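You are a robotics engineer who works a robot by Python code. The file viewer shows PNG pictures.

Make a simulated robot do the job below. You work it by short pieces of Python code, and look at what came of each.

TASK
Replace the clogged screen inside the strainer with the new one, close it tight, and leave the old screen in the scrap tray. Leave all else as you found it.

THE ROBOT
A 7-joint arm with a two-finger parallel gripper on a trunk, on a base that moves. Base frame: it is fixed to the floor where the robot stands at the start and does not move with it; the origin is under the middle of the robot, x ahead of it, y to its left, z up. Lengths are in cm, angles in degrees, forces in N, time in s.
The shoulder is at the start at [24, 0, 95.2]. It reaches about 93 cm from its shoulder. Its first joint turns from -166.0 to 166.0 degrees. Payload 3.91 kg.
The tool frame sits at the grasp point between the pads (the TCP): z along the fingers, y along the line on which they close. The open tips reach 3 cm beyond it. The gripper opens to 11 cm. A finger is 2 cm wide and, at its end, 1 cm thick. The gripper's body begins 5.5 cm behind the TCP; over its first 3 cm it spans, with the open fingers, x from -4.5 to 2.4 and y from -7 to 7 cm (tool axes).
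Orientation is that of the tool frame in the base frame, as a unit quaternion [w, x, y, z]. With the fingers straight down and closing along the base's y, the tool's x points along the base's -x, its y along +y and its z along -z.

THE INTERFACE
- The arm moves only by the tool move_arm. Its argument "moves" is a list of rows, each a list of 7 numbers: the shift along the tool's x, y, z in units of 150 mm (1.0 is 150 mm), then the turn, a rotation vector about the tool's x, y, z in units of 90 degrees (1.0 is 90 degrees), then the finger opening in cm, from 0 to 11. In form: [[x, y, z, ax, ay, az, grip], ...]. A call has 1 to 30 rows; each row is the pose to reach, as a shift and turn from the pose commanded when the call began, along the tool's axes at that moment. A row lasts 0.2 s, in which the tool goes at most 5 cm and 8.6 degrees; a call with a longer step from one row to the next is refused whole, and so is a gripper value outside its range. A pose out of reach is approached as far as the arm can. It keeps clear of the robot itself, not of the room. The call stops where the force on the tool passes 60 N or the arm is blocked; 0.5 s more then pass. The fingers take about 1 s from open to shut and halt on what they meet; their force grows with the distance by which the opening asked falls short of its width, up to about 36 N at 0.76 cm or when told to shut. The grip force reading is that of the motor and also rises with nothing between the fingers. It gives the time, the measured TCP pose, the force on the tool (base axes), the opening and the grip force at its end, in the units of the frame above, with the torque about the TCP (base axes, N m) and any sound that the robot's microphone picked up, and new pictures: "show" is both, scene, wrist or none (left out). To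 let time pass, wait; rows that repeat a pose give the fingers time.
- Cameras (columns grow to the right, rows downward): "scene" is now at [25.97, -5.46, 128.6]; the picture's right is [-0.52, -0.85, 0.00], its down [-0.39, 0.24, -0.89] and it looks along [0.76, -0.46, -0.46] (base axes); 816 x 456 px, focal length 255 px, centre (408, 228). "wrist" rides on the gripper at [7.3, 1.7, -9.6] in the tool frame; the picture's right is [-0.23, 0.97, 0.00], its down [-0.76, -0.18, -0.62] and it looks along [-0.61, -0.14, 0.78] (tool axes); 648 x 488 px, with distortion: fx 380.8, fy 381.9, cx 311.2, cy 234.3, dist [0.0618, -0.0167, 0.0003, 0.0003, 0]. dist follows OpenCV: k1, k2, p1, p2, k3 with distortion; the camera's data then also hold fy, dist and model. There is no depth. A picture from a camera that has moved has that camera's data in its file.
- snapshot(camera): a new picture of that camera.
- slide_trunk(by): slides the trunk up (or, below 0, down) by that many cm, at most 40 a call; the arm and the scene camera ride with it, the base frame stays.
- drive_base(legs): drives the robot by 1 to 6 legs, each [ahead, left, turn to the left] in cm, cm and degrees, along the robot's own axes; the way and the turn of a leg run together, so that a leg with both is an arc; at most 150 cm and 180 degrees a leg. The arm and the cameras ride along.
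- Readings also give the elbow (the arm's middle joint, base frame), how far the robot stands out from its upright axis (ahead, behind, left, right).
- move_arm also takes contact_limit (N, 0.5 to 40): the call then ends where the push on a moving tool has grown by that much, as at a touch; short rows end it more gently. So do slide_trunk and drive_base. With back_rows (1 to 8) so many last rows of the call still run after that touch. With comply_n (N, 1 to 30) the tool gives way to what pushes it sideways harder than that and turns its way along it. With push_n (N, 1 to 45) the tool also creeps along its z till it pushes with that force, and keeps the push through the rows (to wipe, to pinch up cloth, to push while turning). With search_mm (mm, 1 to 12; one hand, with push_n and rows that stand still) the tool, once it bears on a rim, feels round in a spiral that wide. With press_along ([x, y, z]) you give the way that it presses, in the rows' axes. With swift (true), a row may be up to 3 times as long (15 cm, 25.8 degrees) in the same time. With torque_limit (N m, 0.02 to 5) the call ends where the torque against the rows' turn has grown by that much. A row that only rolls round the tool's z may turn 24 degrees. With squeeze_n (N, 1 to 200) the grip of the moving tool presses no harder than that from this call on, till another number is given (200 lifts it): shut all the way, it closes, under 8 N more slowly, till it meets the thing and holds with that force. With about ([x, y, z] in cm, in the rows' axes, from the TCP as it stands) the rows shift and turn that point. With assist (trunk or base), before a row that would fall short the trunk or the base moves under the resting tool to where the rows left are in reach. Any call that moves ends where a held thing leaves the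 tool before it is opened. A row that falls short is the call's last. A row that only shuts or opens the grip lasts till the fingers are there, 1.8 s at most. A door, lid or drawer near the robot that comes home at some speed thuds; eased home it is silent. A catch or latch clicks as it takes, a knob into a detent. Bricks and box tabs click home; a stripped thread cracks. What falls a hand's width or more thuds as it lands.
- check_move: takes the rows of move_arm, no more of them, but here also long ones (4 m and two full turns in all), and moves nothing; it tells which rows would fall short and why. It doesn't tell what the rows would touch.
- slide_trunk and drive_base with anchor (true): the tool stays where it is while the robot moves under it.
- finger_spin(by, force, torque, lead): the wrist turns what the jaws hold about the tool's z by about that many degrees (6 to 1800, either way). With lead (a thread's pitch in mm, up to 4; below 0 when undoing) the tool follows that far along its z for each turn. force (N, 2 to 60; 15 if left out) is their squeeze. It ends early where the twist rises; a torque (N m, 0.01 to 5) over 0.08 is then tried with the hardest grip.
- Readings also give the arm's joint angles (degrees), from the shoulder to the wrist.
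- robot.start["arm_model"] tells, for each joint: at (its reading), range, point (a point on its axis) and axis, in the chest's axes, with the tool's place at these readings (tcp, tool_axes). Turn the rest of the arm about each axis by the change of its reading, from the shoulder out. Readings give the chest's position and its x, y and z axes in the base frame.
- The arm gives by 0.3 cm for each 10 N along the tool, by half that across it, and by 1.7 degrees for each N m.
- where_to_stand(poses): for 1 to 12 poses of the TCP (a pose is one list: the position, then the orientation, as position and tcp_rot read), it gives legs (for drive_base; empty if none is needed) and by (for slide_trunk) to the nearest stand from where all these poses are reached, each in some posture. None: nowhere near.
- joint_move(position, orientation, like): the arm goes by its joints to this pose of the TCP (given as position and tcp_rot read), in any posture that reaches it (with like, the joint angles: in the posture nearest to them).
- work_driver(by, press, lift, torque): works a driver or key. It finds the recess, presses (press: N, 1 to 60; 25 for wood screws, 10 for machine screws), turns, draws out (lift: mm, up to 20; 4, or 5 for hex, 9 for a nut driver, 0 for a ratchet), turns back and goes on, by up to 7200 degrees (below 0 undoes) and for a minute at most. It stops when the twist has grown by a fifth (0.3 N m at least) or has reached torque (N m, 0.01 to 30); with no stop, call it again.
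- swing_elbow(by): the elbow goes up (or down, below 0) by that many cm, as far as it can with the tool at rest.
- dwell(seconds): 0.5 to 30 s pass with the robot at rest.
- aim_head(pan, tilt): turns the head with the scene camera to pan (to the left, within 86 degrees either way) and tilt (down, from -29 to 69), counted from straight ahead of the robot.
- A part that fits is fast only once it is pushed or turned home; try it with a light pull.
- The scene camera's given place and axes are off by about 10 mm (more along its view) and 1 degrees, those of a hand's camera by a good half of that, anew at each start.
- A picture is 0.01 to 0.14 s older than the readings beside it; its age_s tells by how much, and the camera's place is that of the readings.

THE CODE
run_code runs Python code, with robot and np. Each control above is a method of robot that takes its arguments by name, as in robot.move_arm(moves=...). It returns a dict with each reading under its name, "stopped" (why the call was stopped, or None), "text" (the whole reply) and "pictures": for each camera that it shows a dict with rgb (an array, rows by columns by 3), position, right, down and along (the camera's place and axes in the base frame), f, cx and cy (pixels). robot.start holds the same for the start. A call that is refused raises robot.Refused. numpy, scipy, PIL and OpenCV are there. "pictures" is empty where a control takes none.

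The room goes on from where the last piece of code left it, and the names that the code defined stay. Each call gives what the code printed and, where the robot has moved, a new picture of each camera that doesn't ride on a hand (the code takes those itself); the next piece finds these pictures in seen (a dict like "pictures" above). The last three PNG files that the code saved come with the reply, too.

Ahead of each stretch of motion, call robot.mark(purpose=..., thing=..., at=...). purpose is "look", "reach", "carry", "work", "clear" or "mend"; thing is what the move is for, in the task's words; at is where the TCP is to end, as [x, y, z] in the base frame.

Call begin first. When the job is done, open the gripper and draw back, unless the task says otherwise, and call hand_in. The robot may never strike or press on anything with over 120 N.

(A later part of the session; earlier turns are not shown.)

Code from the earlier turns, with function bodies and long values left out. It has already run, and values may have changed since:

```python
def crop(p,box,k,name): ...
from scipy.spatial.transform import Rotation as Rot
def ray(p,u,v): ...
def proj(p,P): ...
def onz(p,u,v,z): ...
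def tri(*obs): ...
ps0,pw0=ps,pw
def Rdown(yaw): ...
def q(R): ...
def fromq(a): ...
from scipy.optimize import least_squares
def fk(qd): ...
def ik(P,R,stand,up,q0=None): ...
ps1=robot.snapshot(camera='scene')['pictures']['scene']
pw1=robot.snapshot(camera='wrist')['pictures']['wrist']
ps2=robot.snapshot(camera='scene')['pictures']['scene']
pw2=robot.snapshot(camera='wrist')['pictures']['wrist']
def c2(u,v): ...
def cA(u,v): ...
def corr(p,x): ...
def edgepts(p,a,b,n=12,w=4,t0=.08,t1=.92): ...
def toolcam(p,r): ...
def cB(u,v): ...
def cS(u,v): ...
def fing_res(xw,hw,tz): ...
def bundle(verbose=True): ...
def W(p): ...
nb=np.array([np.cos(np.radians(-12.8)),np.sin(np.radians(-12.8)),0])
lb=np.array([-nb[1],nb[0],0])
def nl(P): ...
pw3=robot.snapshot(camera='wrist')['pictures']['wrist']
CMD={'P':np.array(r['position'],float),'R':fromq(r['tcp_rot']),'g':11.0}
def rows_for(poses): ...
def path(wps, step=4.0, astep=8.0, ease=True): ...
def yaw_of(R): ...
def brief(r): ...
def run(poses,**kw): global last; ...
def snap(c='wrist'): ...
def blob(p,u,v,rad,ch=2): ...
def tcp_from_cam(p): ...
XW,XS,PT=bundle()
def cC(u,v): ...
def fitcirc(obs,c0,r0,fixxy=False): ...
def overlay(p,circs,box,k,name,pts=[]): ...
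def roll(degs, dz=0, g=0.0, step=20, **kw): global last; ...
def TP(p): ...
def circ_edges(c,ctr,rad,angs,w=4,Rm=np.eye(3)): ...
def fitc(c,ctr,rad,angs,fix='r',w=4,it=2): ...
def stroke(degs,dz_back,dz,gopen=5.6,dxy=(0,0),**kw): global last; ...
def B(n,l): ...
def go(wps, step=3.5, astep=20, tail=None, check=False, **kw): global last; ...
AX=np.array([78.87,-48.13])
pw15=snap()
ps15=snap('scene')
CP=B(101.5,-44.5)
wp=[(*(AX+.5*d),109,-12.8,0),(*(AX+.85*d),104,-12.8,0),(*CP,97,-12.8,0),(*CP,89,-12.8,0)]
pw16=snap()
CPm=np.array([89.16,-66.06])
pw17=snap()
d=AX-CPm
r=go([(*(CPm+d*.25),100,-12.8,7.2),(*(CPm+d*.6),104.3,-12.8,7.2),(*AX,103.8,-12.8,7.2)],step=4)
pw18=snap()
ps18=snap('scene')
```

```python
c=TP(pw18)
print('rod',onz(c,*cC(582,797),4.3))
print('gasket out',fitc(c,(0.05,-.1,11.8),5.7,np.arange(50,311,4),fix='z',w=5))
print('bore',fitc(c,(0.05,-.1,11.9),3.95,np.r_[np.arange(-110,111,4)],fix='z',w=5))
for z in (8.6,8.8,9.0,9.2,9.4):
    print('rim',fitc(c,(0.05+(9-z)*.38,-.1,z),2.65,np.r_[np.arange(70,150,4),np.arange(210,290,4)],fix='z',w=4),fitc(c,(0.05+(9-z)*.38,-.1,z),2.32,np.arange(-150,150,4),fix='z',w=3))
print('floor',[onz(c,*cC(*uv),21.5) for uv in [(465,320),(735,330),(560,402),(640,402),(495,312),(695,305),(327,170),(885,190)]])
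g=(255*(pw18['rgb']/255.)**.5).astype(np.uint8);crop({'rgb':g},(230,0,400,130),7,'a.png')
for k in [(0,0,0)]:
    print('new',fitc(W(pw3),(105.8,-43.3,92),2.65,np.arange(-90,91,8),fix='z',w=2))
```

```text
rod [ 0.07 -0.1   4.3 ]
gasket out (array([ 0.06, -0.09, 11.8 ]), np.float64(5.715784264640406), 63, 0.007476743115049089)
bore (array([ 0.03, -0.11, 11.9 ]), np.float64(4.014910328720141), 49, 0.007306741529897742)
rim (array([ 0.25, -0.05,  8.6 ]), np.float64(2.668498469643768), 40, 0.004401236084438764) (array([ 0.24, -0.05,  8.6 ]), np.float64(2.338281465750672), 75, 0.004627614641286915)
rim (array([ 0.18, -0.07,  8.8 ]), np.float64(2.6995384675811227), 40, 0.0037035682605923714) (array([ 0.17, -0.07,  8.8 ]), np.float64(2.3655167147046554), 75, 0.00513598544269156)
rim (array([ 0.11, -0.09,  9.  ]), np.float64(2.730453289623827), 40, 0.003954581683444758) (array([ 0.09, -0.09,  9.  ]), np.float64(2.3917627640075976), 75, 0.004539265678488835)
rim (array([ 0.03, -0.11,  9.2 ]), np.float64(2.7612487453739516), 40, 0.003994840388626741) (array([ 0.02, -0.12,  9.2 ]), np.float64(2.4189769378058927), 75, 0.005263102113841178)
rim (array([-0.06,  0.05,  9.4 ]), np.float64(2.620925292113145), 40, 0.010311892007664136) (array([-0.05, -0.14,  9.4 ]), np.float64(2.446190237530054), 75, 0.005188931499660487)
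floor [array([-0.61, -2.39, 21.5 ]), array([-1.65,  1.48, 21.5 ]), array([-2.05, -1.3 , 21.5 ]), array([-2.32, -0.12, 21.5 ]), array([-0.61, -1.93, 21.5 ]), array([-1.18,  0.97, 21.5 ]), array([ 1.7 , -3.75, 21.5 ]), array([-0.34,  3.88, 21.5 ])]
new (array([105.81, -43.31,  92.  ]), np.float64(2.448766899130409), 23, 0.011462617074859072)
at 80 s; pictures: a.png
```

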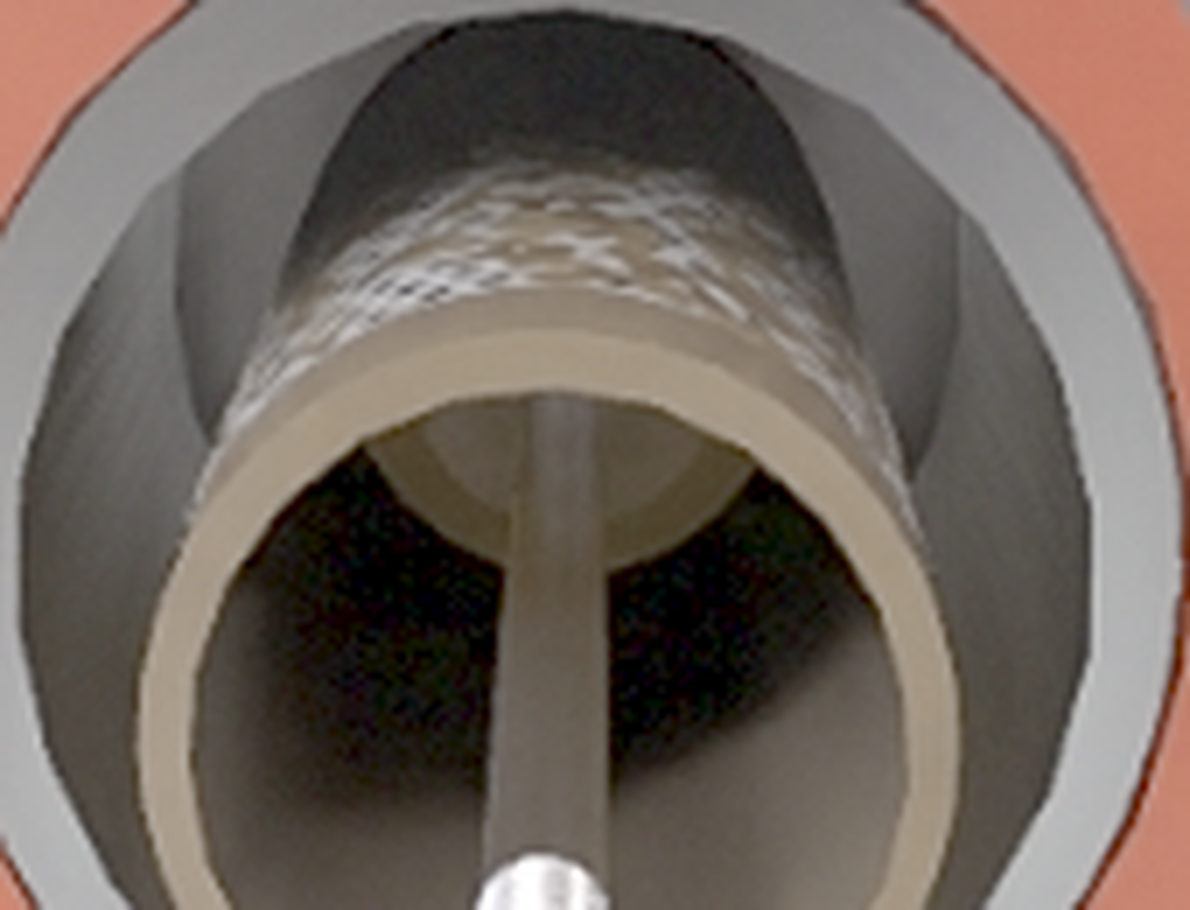

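```python
tc=[]
for a,b in [((150,160),(88,57)),((410,88),None),((491,314),(462,236)),((274,361),(234,290))]:
    P=onz(W(pw2),*c2(*a),83.0);tc.append(P);print(nl(P), None if b is None else tri((W(pw2),*c2(*a)),(W(pw3),*c2(*b))))
TR=np.mean(tc,0)[:2];print('tray',TR)
CMD['P']=np.array([*(AX+0.04*nb[:2]+0.07*lb[:2]),103.68])
r=go([(*AX,95.35,-12.8,6.8)],step=2.2)
pw19a=snap()
r=go([(*AX,95.35,-12.8,0)],squeeze_n=15);r19=r
pw19=snap();c=TP(pw19)
print('gasket',fitc(c,(0,0,3.4),5.716,np.r_[np.arange(-70,-20,3),np.arange(30,75,3)],w=6),'rim',fitc(c,(0,0,.7),2.405,np.arange(-70,71,4),w=6))
crop(pw19,(0,0,648,488),2,'a.png')
```

```text
[ 70.58 -69.41  83.  ] (array([ 53.45, -83.09,  83.32]), [0.02, 0.02])
[ 70.21 -49.76  83.  ] None
[ 87.04 -50.12  83.  ] (array([ 73.12, -67.45,  84.74]), [0.0, 0.0])
[ 87.12 -69.38  83.  ] (array([ 69.45, -86.48,  83.49]), [0.1, 0.1])
tray [ 63.56 -75.63]
t 81.2 P [78.86, -48.18, 95.11] yaw -12.7 tilt [ 0.23 -0.03] F [-0.8, 0.8, 1.2] T [0.01, 0.01, -0.03] gap 6.77 gf 0.1 stopped None
   J [-34.8, 95.5, 87.8, 117.3, 84.3, 89.3, 97.4] elbow [78.8, -12.12, 115.43] chest z 112.04
   > joints allow a turn about the tool's z of: [70.0, -270.0]
t 82.5 P [78.86, -48.19, 95.11] yaw -12.7 tilt [ 0.23 -0.03] F [-1.7, -0.5, 0.0] T [-0.02, -0.01, -0.01] gap 5.54 gf 13.8 stopped None
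   J [-34.8, 95.5, 87.8, 117.2, 84.3, 89.3, 97.4] elbow [78.8, -12.12, 115.43] chest z 112.04
   > mean force: [-0.17, -0.06, -0.21]
   > joints allow a turn about the tool's z of: [70.0, -270.0]
gasket (array([-0.03, -0.02,  3.26]), 5.716, 28, 0.0035685665582931847) rim (array([0.02, 0.01, 0.6 ]), 2.405, 36, 0.005127703344262713)
at 83 s; pictures: scene, a.png
```

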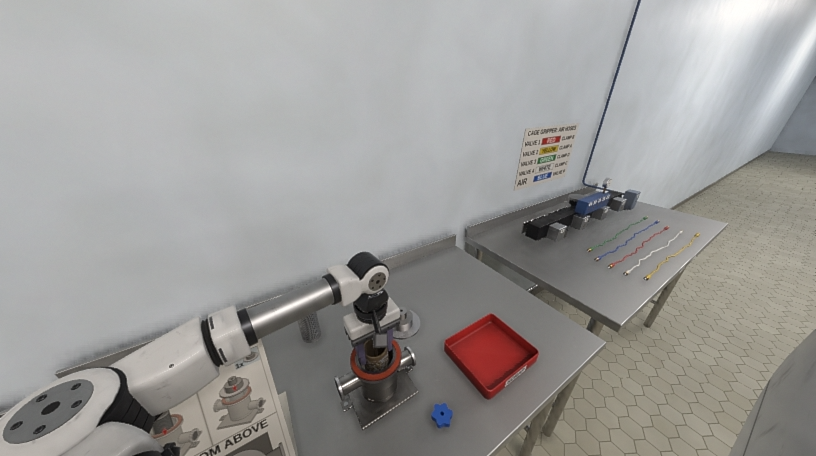

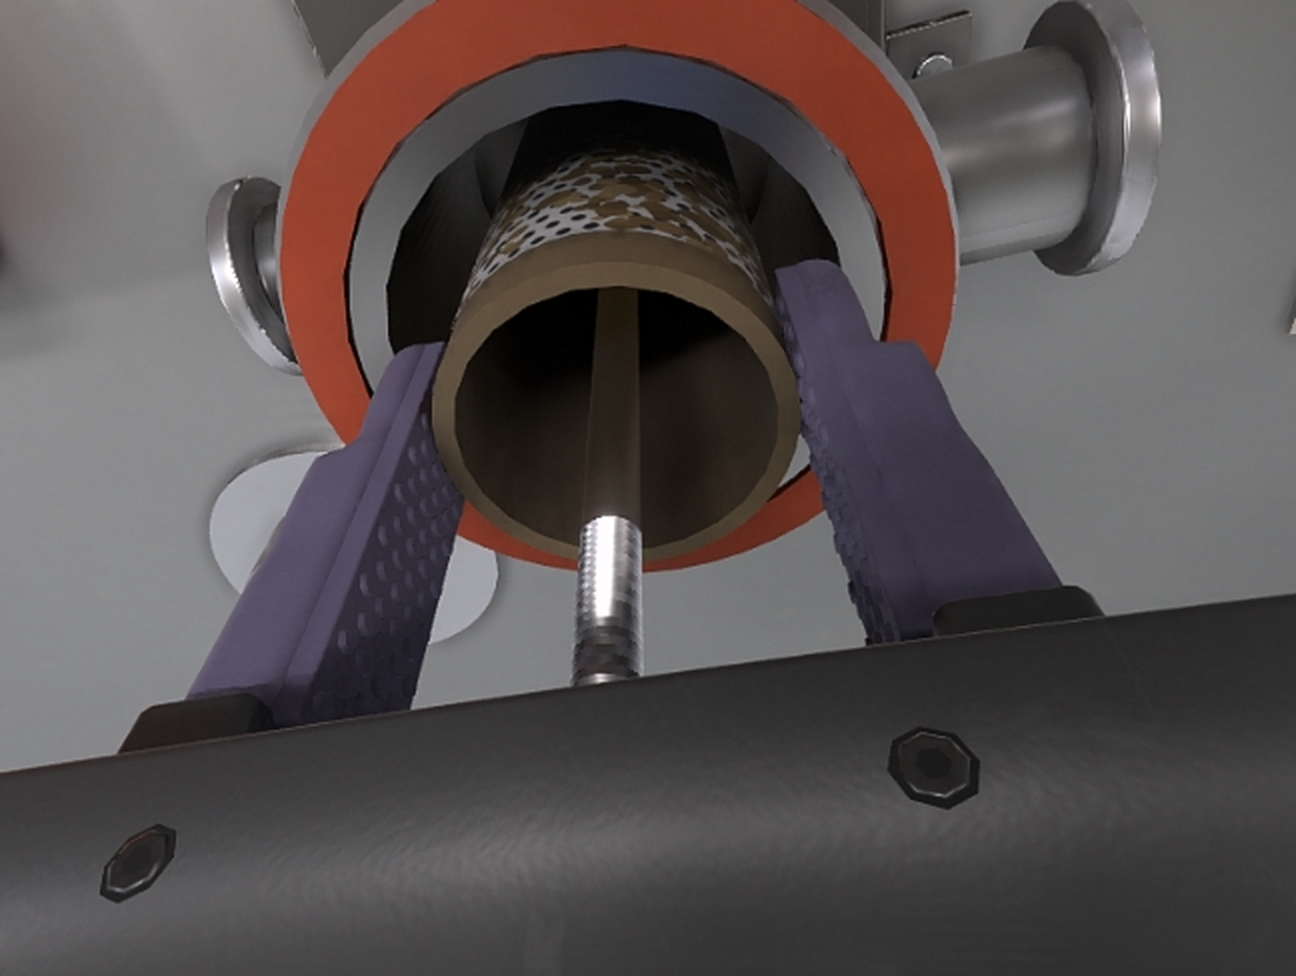

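```python
robot.mark(purpose='carry',thing='old screen',at=[*TR,93])
CMD['P'][2]=95.25
r=go([(*AX,97.3,-12.8,0,.5)],contact_limit=15)
pw20a=snap();print('rim',fitc(TP(pw20a),(0,0,.6),2.405,np.arange(-70,71,4),w=6))
if not r['stopped'] and r['force'][2]>-6 and r['finger_gap']>5:
    r=go([(*AX,115,-12.8,0,2.6)])
r20=r;pw20=snap();ps20=snap('scene');c=TP(pw20)
print('rim',fitc(c,(0,0,.6),2.405,np.arange(-70,71,4),w=6))
crop(pw20,(0,0,648,488),2,'a.png');crop(ps20,(300,240,480,440),5,'b.png')
```

```text
t 84.1 P [78.96, -48.0, 97.35] yaw -12.7 tilt [ 0.23 -0.03] F [-0.2, -0.4, -0.8] T [-0.02, -0.02, 0.0] gap 5.54 gf 13.2 stopped None
   J [-35.0, 97.0, 85.4, 116.8, 81.9, 90.8, 97.8] elbow [78.5, -12.02, 116.95] chest z 112.04
   > joints allow a turn about the tool's z of: [70.0, -270.0]
rim (array([0.01, 0.01, 0.61]), 2.405, 36, 0.005377932303890498)
t 86.1 P [78.62, -48.07, 114.7] yaw -12.7 tilt [ 0.23 -0.03] F [-0.3, -0.2, -0.9] T [0.01, 0.03, 0.04] gap 5.54 gf 13.2 stopped None
   J [-33.3, 109.2, 68.5, 105.8, 65.1, 104.0, 100.7] elbow [76.61, -13.23, 125.11] chest z 112.04
   > joints allow a turn about the tool's z of: [70.0, -280.0]
rim (array([0.01, 0.01, 0.6 ]), 2.405, 36, 0.005071754840459519)
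at 86 s; pictures: scene, a.png, b.png
```

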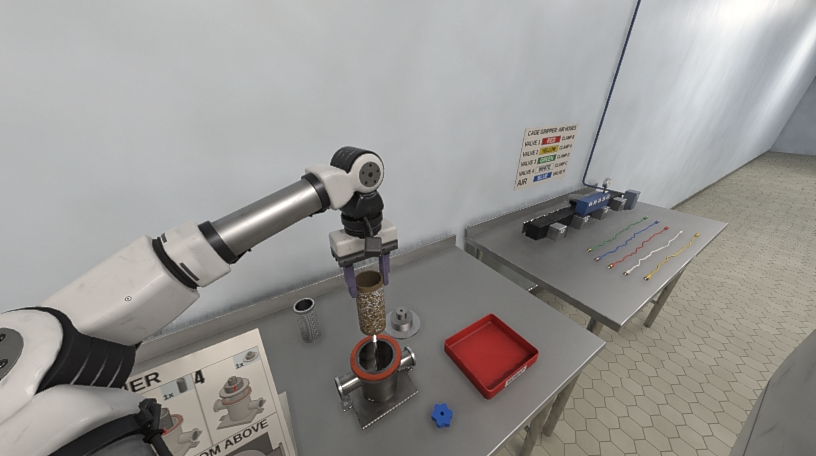

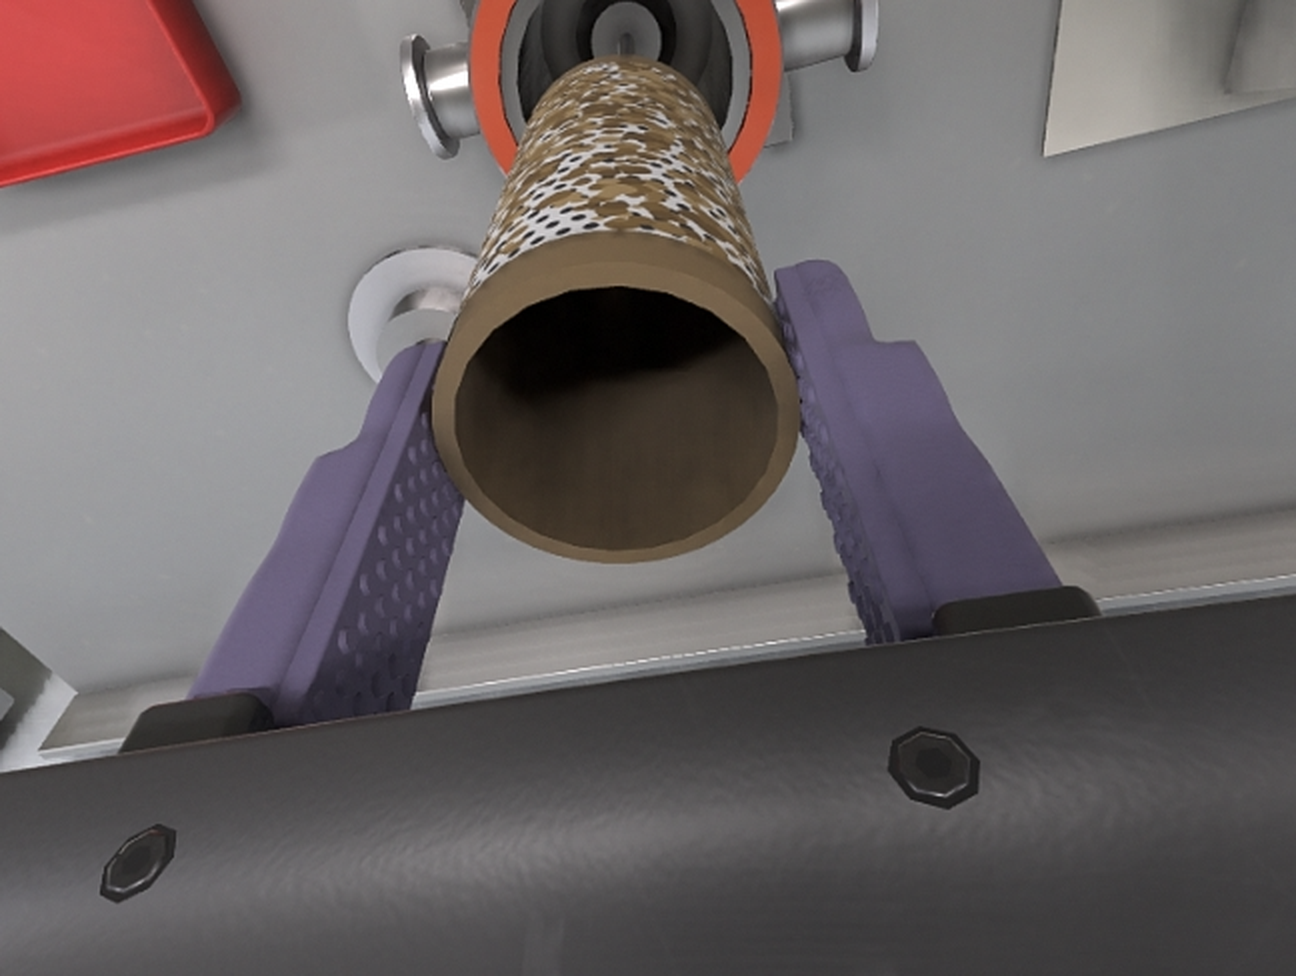

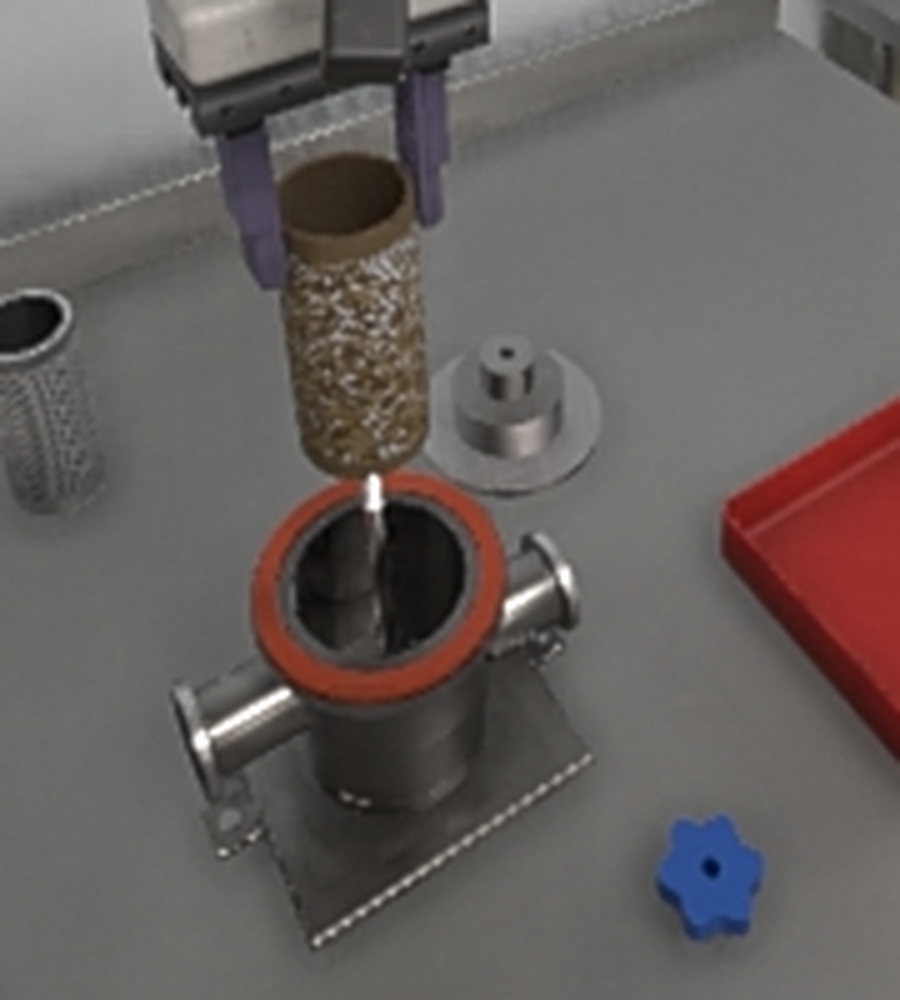

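```python
for z in (12,12.5,13,13.5): print(z,(proj(TP(pw20),(2.7,.6,z))+.5)*2)
d=TR-AX
r=go([(*(AX+.3*d),115,-12.8,0),(*(AX+.75*d),108,-12.8,0),(*TR,100.5,-12.8,0),(*TR,95.5,-12.8,0,2.5)],step=3.5)
pw21a=snap();ps21=snap('scene')
if not r['stopped']:
    r=go([(*TR,94,-12.8,0,.5),(*TR,92,-12.8,0,.2)],contact_limit=3)
r21=r;pw21=snap();print('rim',fitc(TP(pw21),(0,0,.6),2.405,np.arange(-70,71,4),w=6),tcp_from_cam(pw21)[0])
crop(pw21,(0,0,648,488),2,'a.png');crop(ps21,(280,260,560,440),4,'b.png')
g=(255*(pw20['rgb']/255.)**.6).astype(np.uint8);crop({'rgb':g},(240,0,390,70),8,'c.png')
```

```text
12 [[621.25  64.36]]
12.5 [[621.46  59.88]]
13 [[621.67  55.57]]
13.5 [[621.87  51.43]]
t 89.9 P [63.51, -75.52, 95.53] yaw -12.7 tilt [ 0.23 -0.03] F [0.0, -0.2, -1.7] T [0.02, 0.02, -0.03] gap 5.54 gf 13.7 stopped None
   J [13.5, 100.2, 94.8, 87.4, 79.8, 85.7, 79.8] elbow [74.12, -41.26, 118.18] chest z 112.04
   > joints allow a turn about the tool's z of: [90.0, -260.0]
t 92.2 P [63.32, -75.51, 93.53] yaw -12.7 tilt [ 0.23 -0.03] F [-1.0, -0.2, 0.6] T [0.01, -0.04, -0.02] gap 5.54 gf 13.2 stopped stopped in row 9: the force on the tool changed by as much as was asked; the commanded pose now lies on the row's line, as far along as the tool got
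   J [13.7, 98.7, 96.2, 87.7, 81.2, 84.2, 79.4] elbow [74.44, -41.13, 116.99] chest z 112.04
   > joints allow a turn about the tool's z of: [90.0, -260.0]
   > stopped in row 9: the force on the tool changed by as much as was asked; the commanded pose now lies on the row's line, as far along as the tool got
rim (array([0.01, 0.01, 0.6 ]), 2.405, 36, 0.004950100037760752) [ 63.41 -75.59  93.44]
at 92 s; pictures: scene, a.png, b.png, c.png
```

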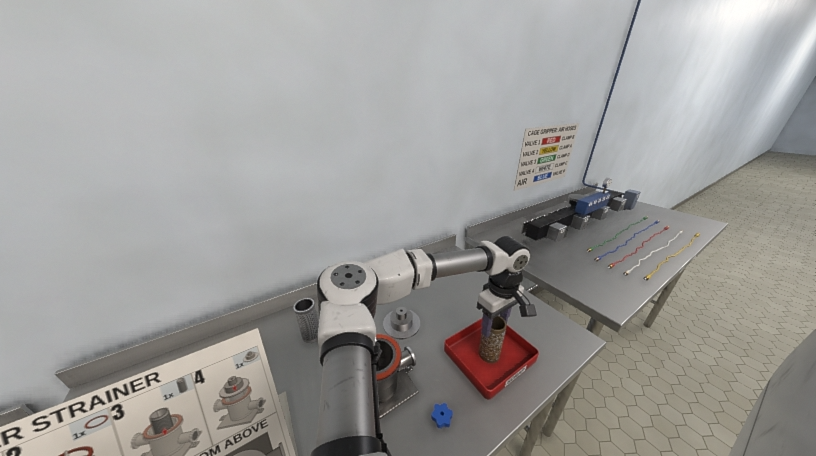

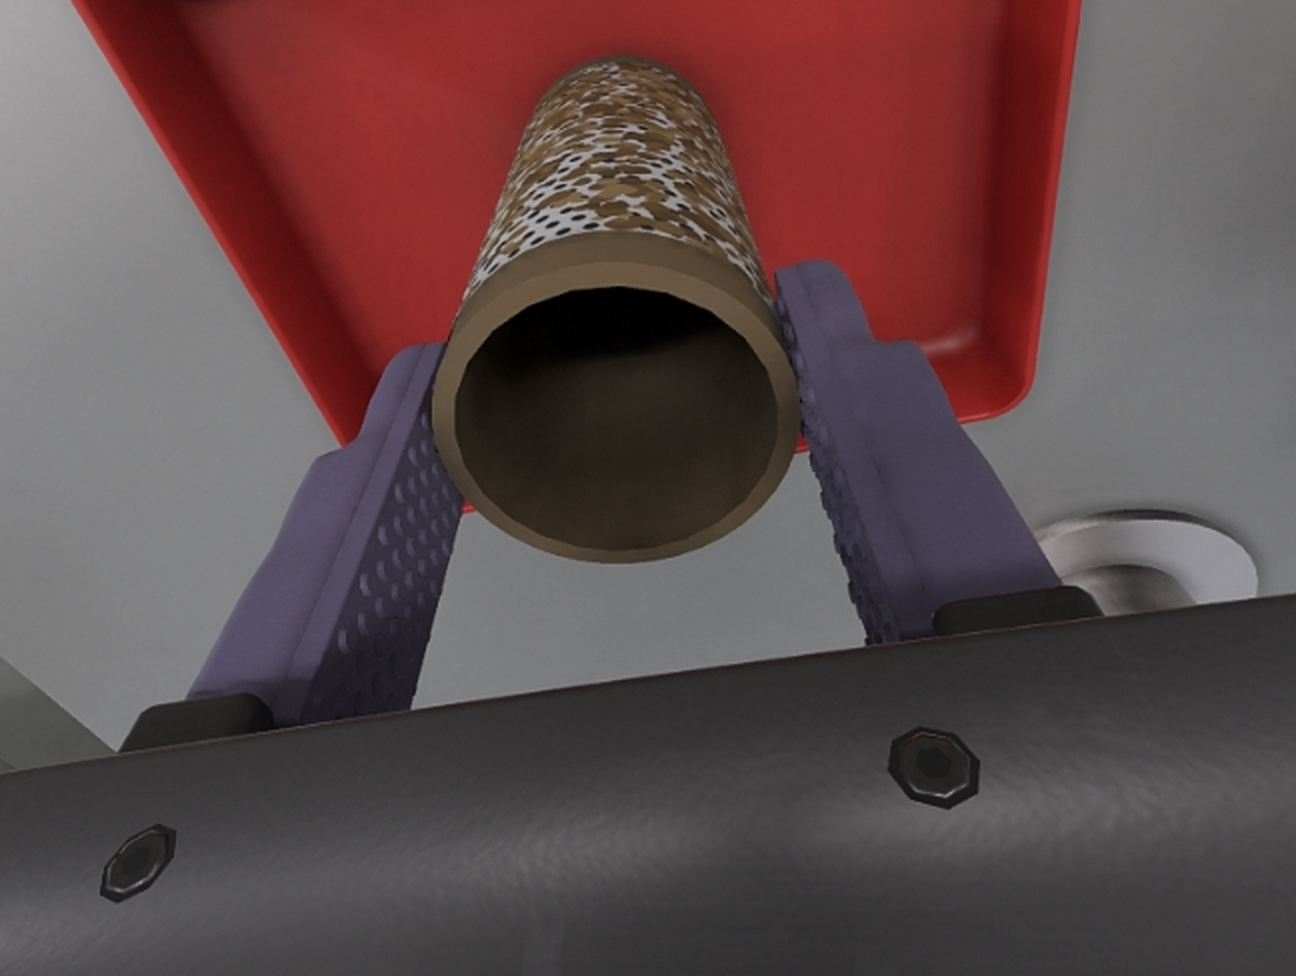

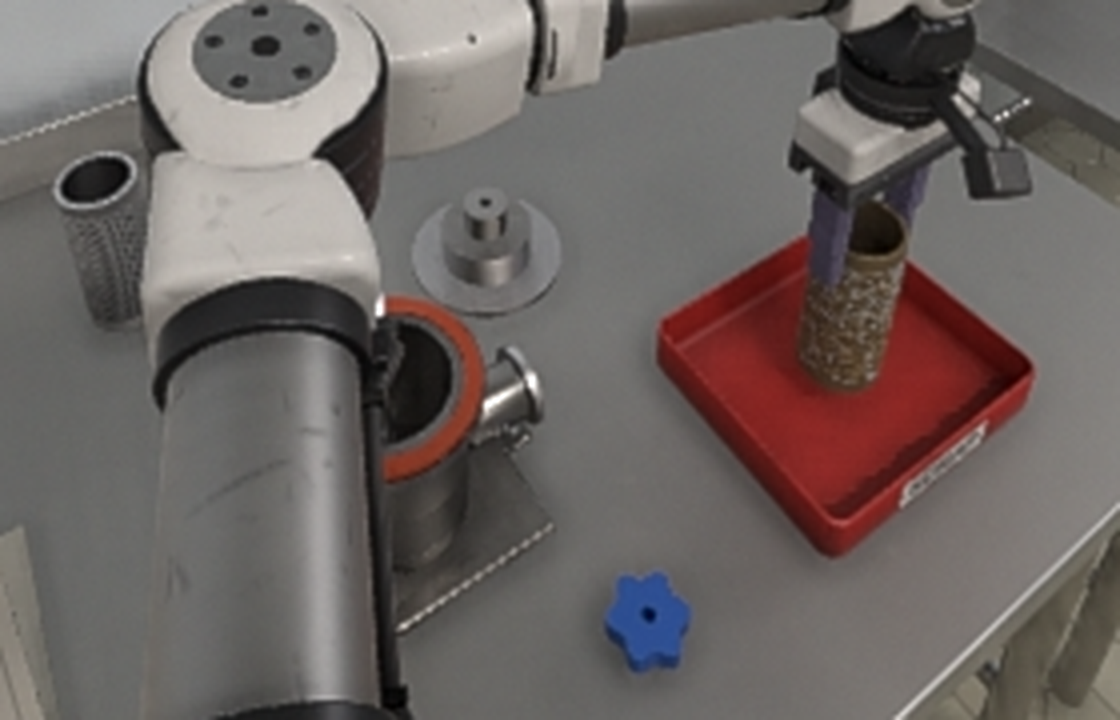

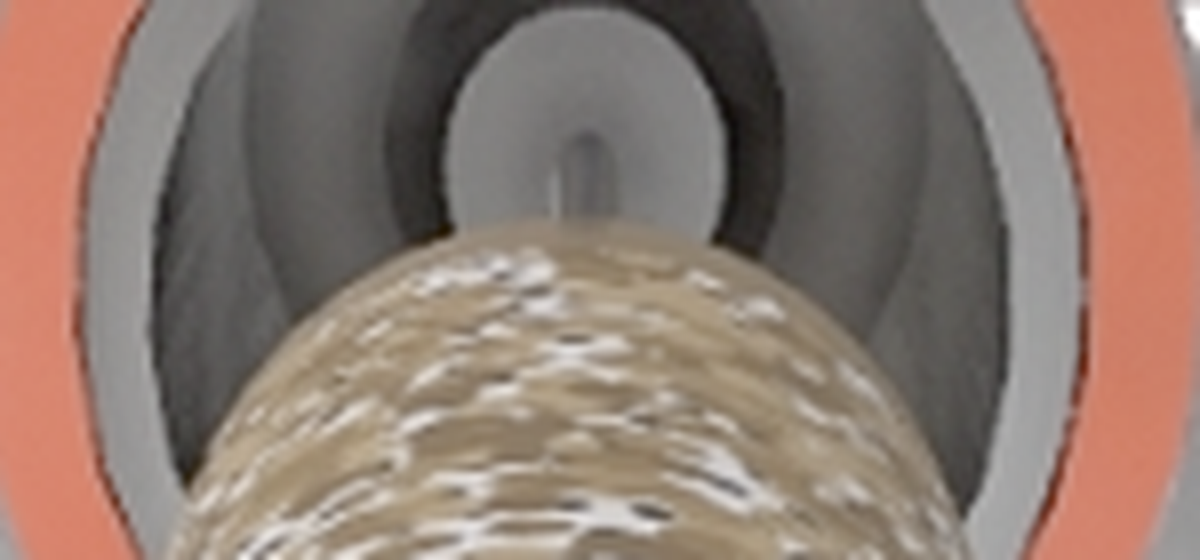

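```python
for p,uv in [(pw2,cA(807,1083)),(pw3,c2(922,497)),(pw1,c2(551.5,680))]: print(onz(W(p),*uv,92.5))
print(fitc(W(pw15),(105.4,-43.3,92.5),2.745,np.arange(-30,120,6),fix='z',w=3))
st=(20.9,-16.4,-12.9)
def world(pc): return np.array([st[0],st[1],0])+Rot.from_euler('z',st[2],degrees=True).apply(np.array([14.2,-0.3,112.05])+pc)
P,e=tri((W(ps1),*c2(742,481)),(W(ps2),*c2(511,615)),(W(ps0),*c2(732,374)),(W(pw3),*c2(1216,374)));print('card top',nl(P),e);ct=P
def segd(a,b,pts):
    t=np.clip((pts-a)@(b-a)/((b-a)@(b-a)),0,1);d=np.linalg.norm(pts-(a+t[:,None]*(b-a)),axis=1);i=d.argmin();return round(d[i],1),round(t[i],2)
cardpts=np.array([ct+lb*k+(PT['card']-ct)*f for k in np.arange(0,40,1.) for f in np.linspace(0,1,20)])
for z in (93.2,100):
  for ez in (112,115,118,121):
    Rz=Rot.from_euler('z',st[2],degrees=True);Rc=Rz.inv()*Rdown(-12.8)
    def f(x):
        p,r_,pts=fk(x);return np.r_[world(p)-[105.4,-43.3,z],20*(Rot.from_matrix(r_)*Rc.inv()).as_rotvec(),world(pts[3])[2]-ez]
    s=least_squares(f,[-24,95,90,60,86,89,144]);pts=[world(a) for a in fk(s.x)[2]]
    print(z,ez,s.x,nl(pts[3]),segd(pts[3],pts[5],cardpts))
```

```text
[105.39 -43.28  92.5 ]
[105.2  -43.42  92.5 ]
[104.88 -43.01  92.5 ]
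(array([105.63, -43.37,  92.5 ]), np.float64(2.6990264138614988), 25, 0.011698454705916461)
card top [ 94.62  -9.17 105.99] [0.13, 0.17, 0.09, 0.12]
93.2 112 [-26.07  89.59  86.62  64.78  91.82  92.88 141.24] [ 82.13   0.9  112.  ] (np.float64(6.7), np.float64(0.4))
93.2 115 [-25.96  95.25  95.55  64.78  82.89  87.23 141.51] [ 82.04   0.79 115.  ] (np.float64(8.5), np.float64(0.42))
93.2 118 [-24.93 100.95 104.85  64.78  73.62  81.56 142.69] [ 81.88   0.12 118.  ] (np.float64(10.1), np.float64(0.47))
93.2 121 [-22.75 106.77 115.15  64.78  63.38  75.8  145.  ] [ 81.66  -1.21 121.  ] (np.float64(11.6), np.float64(0.5))
100 112 [-23.87  88.25  72.6   62.89  99.73 104.6  142.39] [ 82.54  -0.27 112.  ] (np.float64(9.1), np.float64(0.32))
100 115 [-25.14  93.93  82.13  62.89  90.08  98.79 141.88] [ 82.21   0.32 115.  ] (np.float64(11.1), np.float64(0.34))
100 118 [-25.46  99.66  91.49  62.89  80.73  93.08 142.35] [ 81.81   0.32 118.  ] (np.float64(13.0), np.float64(0.39))
100 121 [-24.8  105.49 101.24  62.89  71.12  87.39 143.77] [ 81.35  -0.27 121.  ] (np.float64(14.8), np.float64(0.43))
at 92 s; pictures: none, as the robot has not moved
```

```python
TRm=np.array([63.4,-75.55]);CMD['P']=np.array([*TRm,93.5]);CMD['yaw']=-12.8
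robot.mark(purpose='clear',thing='old screen',at=[*TRm,99])
r=go([(*TRm,93.5,-12.8,7.6),(*TRm,99,-12.8,7.6,2.8)])
NS=np.array([105.45,-43.35]);d=NS-TRm
robot.mark(purpose='reach',thing='new screen',at=[*NS,93.2])
r=go([(*(TRm+d*.2),105,-12.8,7.6),(*(TRm+d*.8),105,-12.8,7.6),(*NS,98.5,-12.8,7.6,3)],step=4.5);r22=r
pw22=snap();ps22=snap('scene');c=TP(pw22)
print('rim',fitc(c,(0,0,6),2.405,np.arange(0,360,5),w=6),tcp_from_cam(pw22)[0])
crop(pw22,(0,0,648,488),2,'a.png');crop(ps22,(120,200,560,456),3,'b.png')
```

```text
t 93.9 P [63.33, -75.61, 99.02] yaw -12.7 tilt [ 0.23 -0.03] F [0.4, -0.1, 0.3] T [-0.03, -0.03, 0.01] gap 7.56 gf 0.1 stopped None
   J [13.7, 102.6, 92.5, 86.4, 77.5, 88.3, 80.2] elbow [74.0, -40.84, 119.96] chest z 112.04
   > joints allow a turn about the tool's z of: [90.0, -260.0]
t 97.8 P [105.34, -43.44, 98.64] yaw -12.9 tilt [ 0.1  -0.13] F [0.2, -0.2, -0.1] T [0.01, 0.0, 0.01] gap 7.56 gf 0.0 stopped None
   J [-24.9, 97.6, 90.6, 62.2, 83.0, 92.9, 142.5] elbow [79.64, -17.96, 116.83] chest z 112.04
   > joints allow a turn about the tool's z of: [30.0, -320.0]
rim (array([0.28, 0.2 , 5.08]), 2.405, 59, 0.025172526742982537) [105.37 -43.54  98.62]
at 98 s; pictures: scene, a.png, b.png
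```

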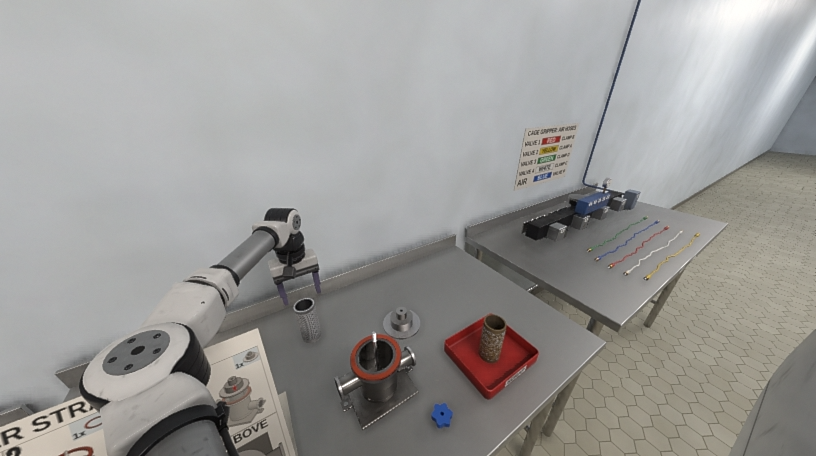

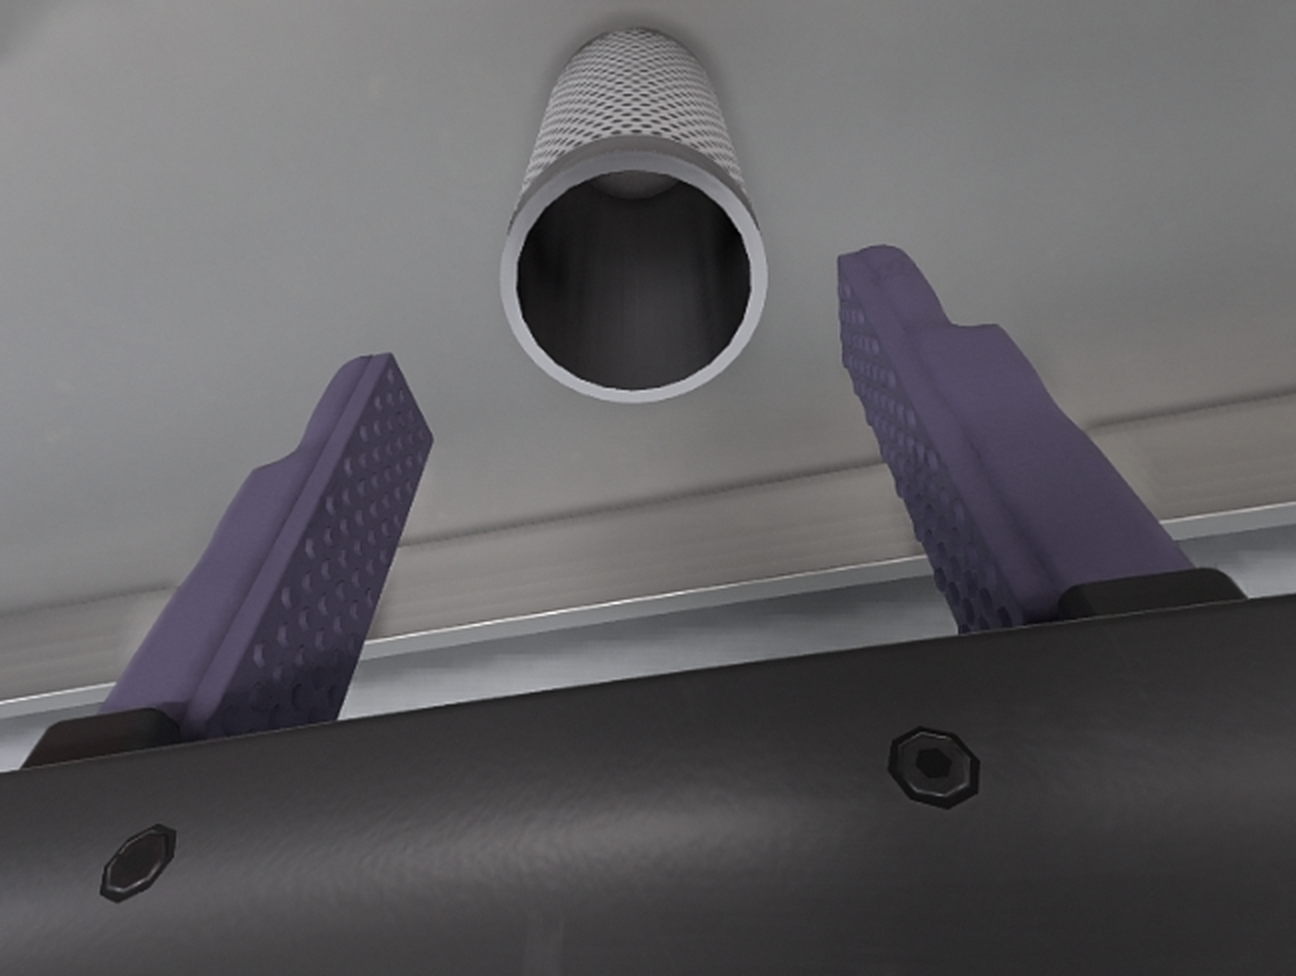

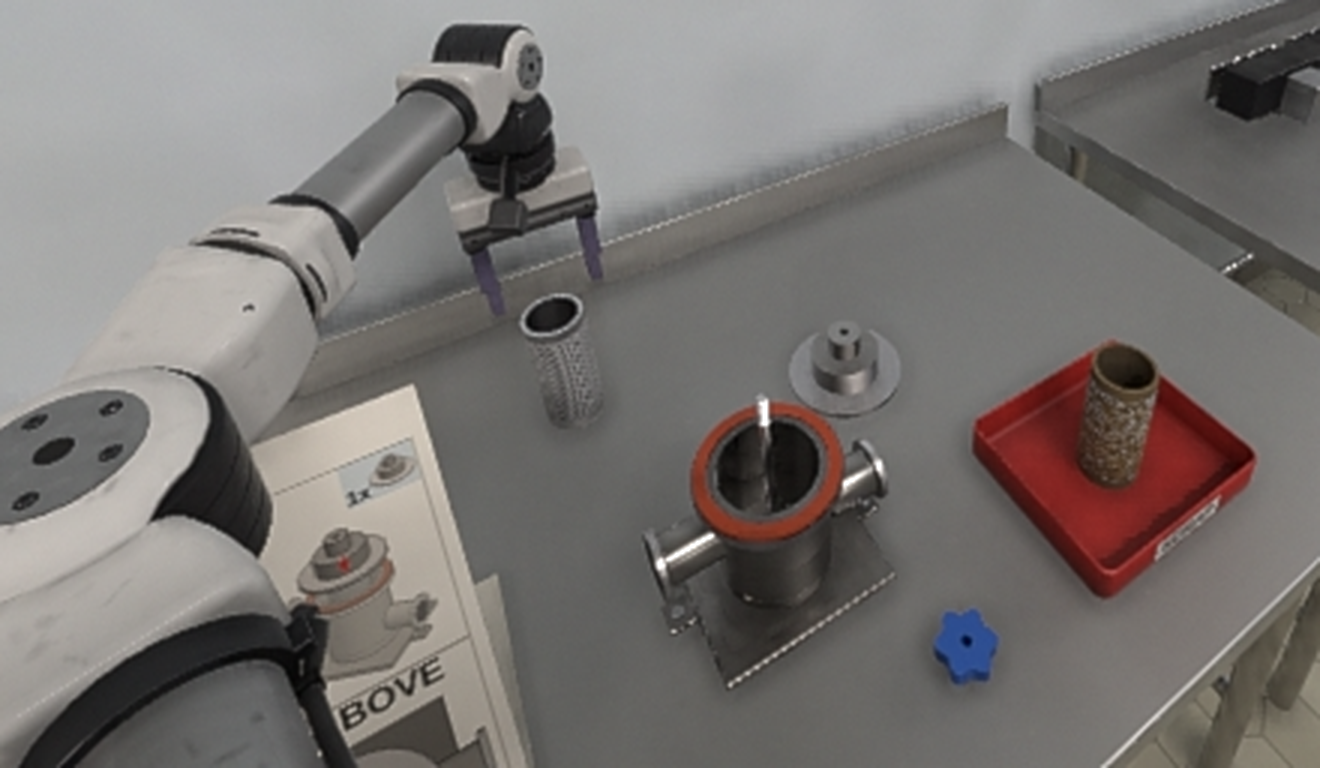

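```python
for x0 in [(-.2,.2,6),(-.25,.25,6.1)]:
    print(fitc(c,x0,2.405,np.arange(0,360,5),w=3),fitc(c,x0,2.745,np.arange(80,290,5),w=3))
```

```text
(array([-0.27,  0.22,  6.01]), 2.405, 72, 0.004635317419721341) (array([-0.27,  0.22,  6.02]), 2.745, 42, 0.0023675693070324133)
(array([-0.27,  0.22,  6.  ]), 2.405, 72, 0.00474548621528581) (array([-0.28,  0.22,  6.02]), 2.745, 42, 0.0038232788325636147)
at 98 s; pictures: none, as the robot has not moved
```

```python
CMD['P']=np.array([105.37,-43.47,98.58])
NS=CMD['P'][:2]+.25*nb[:2]+.2*lb[:2]
robot.mark(purpose='reach',thing='new screen',at=[*NS,93.35])
r=robot.swing_elbow(by=4);brief(r)
p=snap();f=fitc(TP(p),(-.27,.22,6.0),2.405,np.arange(0,360,5),w=3);print(f)
CMD['P']=np.r_[NS-(-f[0][0]*.93*nb[:2]+f[0][1]*.93*lb[:2]),92.57+f[0][2]]
r=go([(*NS,93.4,-12.8,6.8)],step=2)
pw23a=snap();f=fitc(TP(pw23a),(0,0,.75),2.405,np.arange(-70,71,4),w=5);print(f)
if abs(f[0][1])<.25 and abs(f[0][0])<.25 and not r['stopped']:
    r=go([(*NS,93.4,-12.8,0)],squeeze_n=15)
r23=r;pw23=snap();print(fitc(TP(pw23),(0,0,.75),2.405,np.arange(0,360,5),w=5))
crop(pw23,(0,0,648,488),2,'a.png')
```

```text
t 98.8 P [105.59, -43.55, 98.68] yaw -12.9 tilt [ 0.1  -0.13] F [-0.1, 0.3, 0.5] T [0.02, -0.01, -0.04] gap 7.56 gf 0.1 stopped None
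   J [-23.9, 105.0, 103.1, 62.0, 70.7, 85.6, 144.3] elbow [79.17, -18.89, 120.42] chest z 112.05
(array([-0.18,  0.23,  6.03]), 2.405, 72, 0.004648365906471774)
t 100.0 P [105.76, -43.23, 93.36] yaw -12.9 tilt [ 0.1  -0.13] F [0.5, -0.6, 0.2] T [0.01, 0.03, -0.03] gap 6.76 gf 0.2 stopped None
   J [-23.9, 100.8, 105.1, 62.3, 73.3, 81.8, 144.1] elbow [79.39, -18.68, 117.93] chest z 112.06
   > joints allow a turn about the tool's z of: [20.0, -330.0]
(array([ 0.07, -0.09,  0.86]), 2.405, 36, 0.0044736045668059)
t 101.4 P [105.76, -43.25, 93.36] yaw -12.9 tilt [ 0.1  -0.13] F [-1.1, 0.2, -1.1] T [0.06, -0.04, 0.03] gap 5.52 gf 13.4 stopped None
   J [-23.9, 100.8, 105.1, 62.3, 73.3, 81.8, 144.1] elbow [79.39, -18.68, 117.93] chest z 112.06
   > mean force: [-0.2, -0.08, -0.18]
   > joints allow a turn about the tool's z of: [20.0, -330.0]
(array([0.09, 0.  , 0.86]), 2.405, 72, 0.00404886066031751)
at 101 s; pictures: scene, a.png
```

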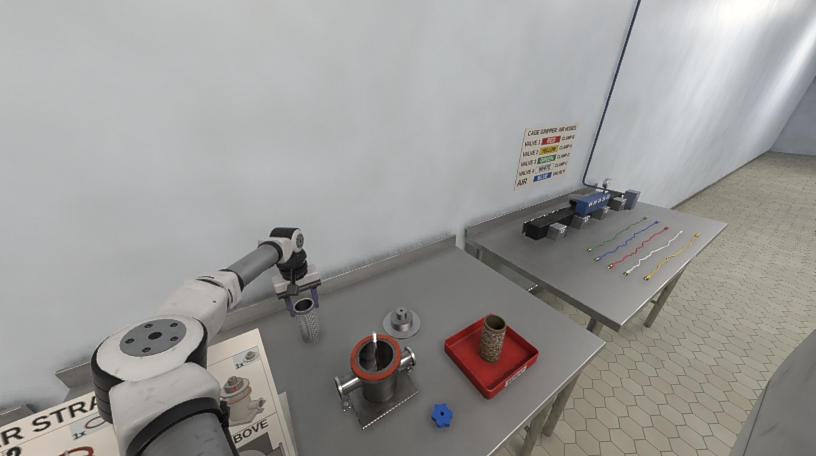

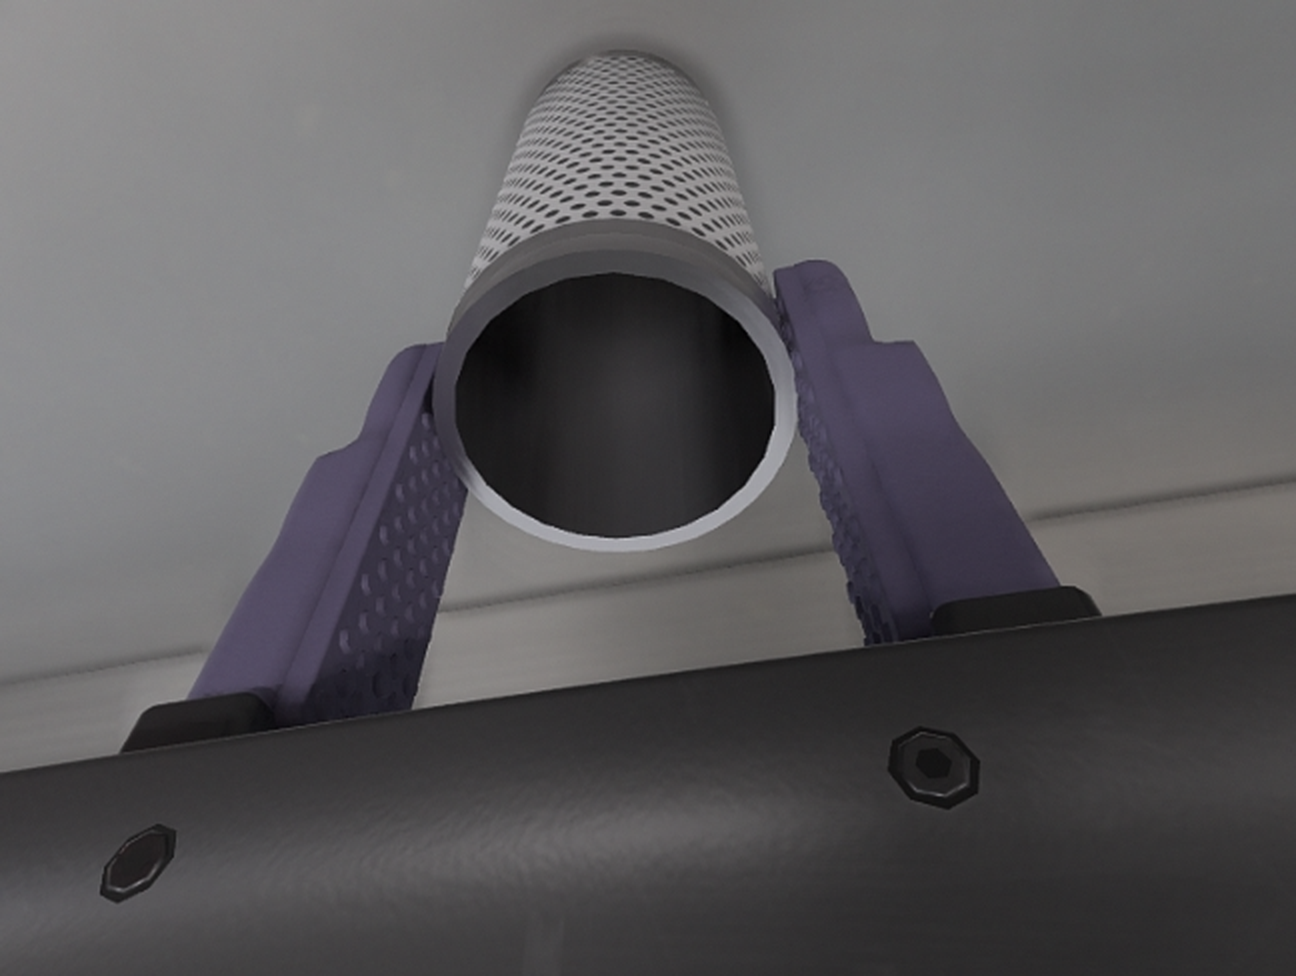

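```python
CMD['P']=np.array([105.73,-43.27,93.38])
SX=AX+0.09*nb[:2];d=SX-CMD['P'][:2];a=CMD['P'][:2].copy()
robot.mark(purpose='carry',thing='new screen',at=[*SX,95.4])
r=go([(*a,99,-12.8,0,2.5),(*(a+.2*d),110,-12.8,0),(*(a+.55*d),115.5,-12.8,0),(*SX,115,-12.8,0,3)],step=3.6)
pw24a=snap();c=TP(pw24a)
f1=fitc(c,(0.09,0,.86),2.405,np.arange(0,360,5),w=4);f2=fitc(c,(0.09,0,23.1),5.716,np.r_[np.arange(85,140,3),np.arange(245,300,3)],fix='z',w=4);print(f1,f2)
if not r['stopped'] and np.linalg.norm(f1[0]-[.09,0,.86])<.1 and np.linalg.norm(np.array(r['position'][:2])-SX)<.5:
    r=go([(*SX,99,-12.8,0,2.5)])
r24=r;pw24=snap();c=TP(pw24)
print(fitc(c,(0.09,0,.86),2.405,np.arange(-70,71,4),w=4),fitc(c,(0.09,0,7.1),5.716,np.r_[np.arange(50,100,3),np.arange(260,325,3)],w=6))
crop(pw24,(0,0,648,488),2,'a.png')
```

```text
t 105.0 P [78.77, -47.95, 115.12] yaw -12.9 tilt [ 0.1  -0.13] F [-0.6, -0.6, -0.9] T [-0.02, 0.03, 0.0] gap 5.52 gf 13.4 stopped None
   J [-35.3, 114.3, 71.7, 105.3, 61.5, 99.6, 103.5] elbow [75.18, -12.73, 127.4] chest z 112.02
   > joints allow a turn about the tool's z of: [70.0, -280.0]
(array([0.09, 0.01, 0.85]), 2.405, 70, 0.005234790268144662) (array([ 0.15, -0.22, 23.1 ]), np.float64(5.750996798680795), 38, 0.004371276477445285)
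t 107.0 P [78.87, -48.08, 98.96] yaw -12.9 tilt [ 0.1  -0.13] F [0.3, 0.1, -0.5] T [0.02, 0.02, -0.01] gap 5.52 gf 13.1 stopped None
   J [-35.4, 103.4, 86.7, 116.3, 76.7, 86.9, 99.0] elbow [77.64, -11.91, 120.18] chest z 112.02
   > joints allow a turn about the tool's z of: [70.0, -270.0]
(array([0.09, 0.01, 0.83]), 2.405, 36, 0.005346282304132588) (array([ 0.03, -0.08,  7.11]), 5.716, 38, 0.0038888275215747115)
at 107 s; pictures: scene, a.png
```

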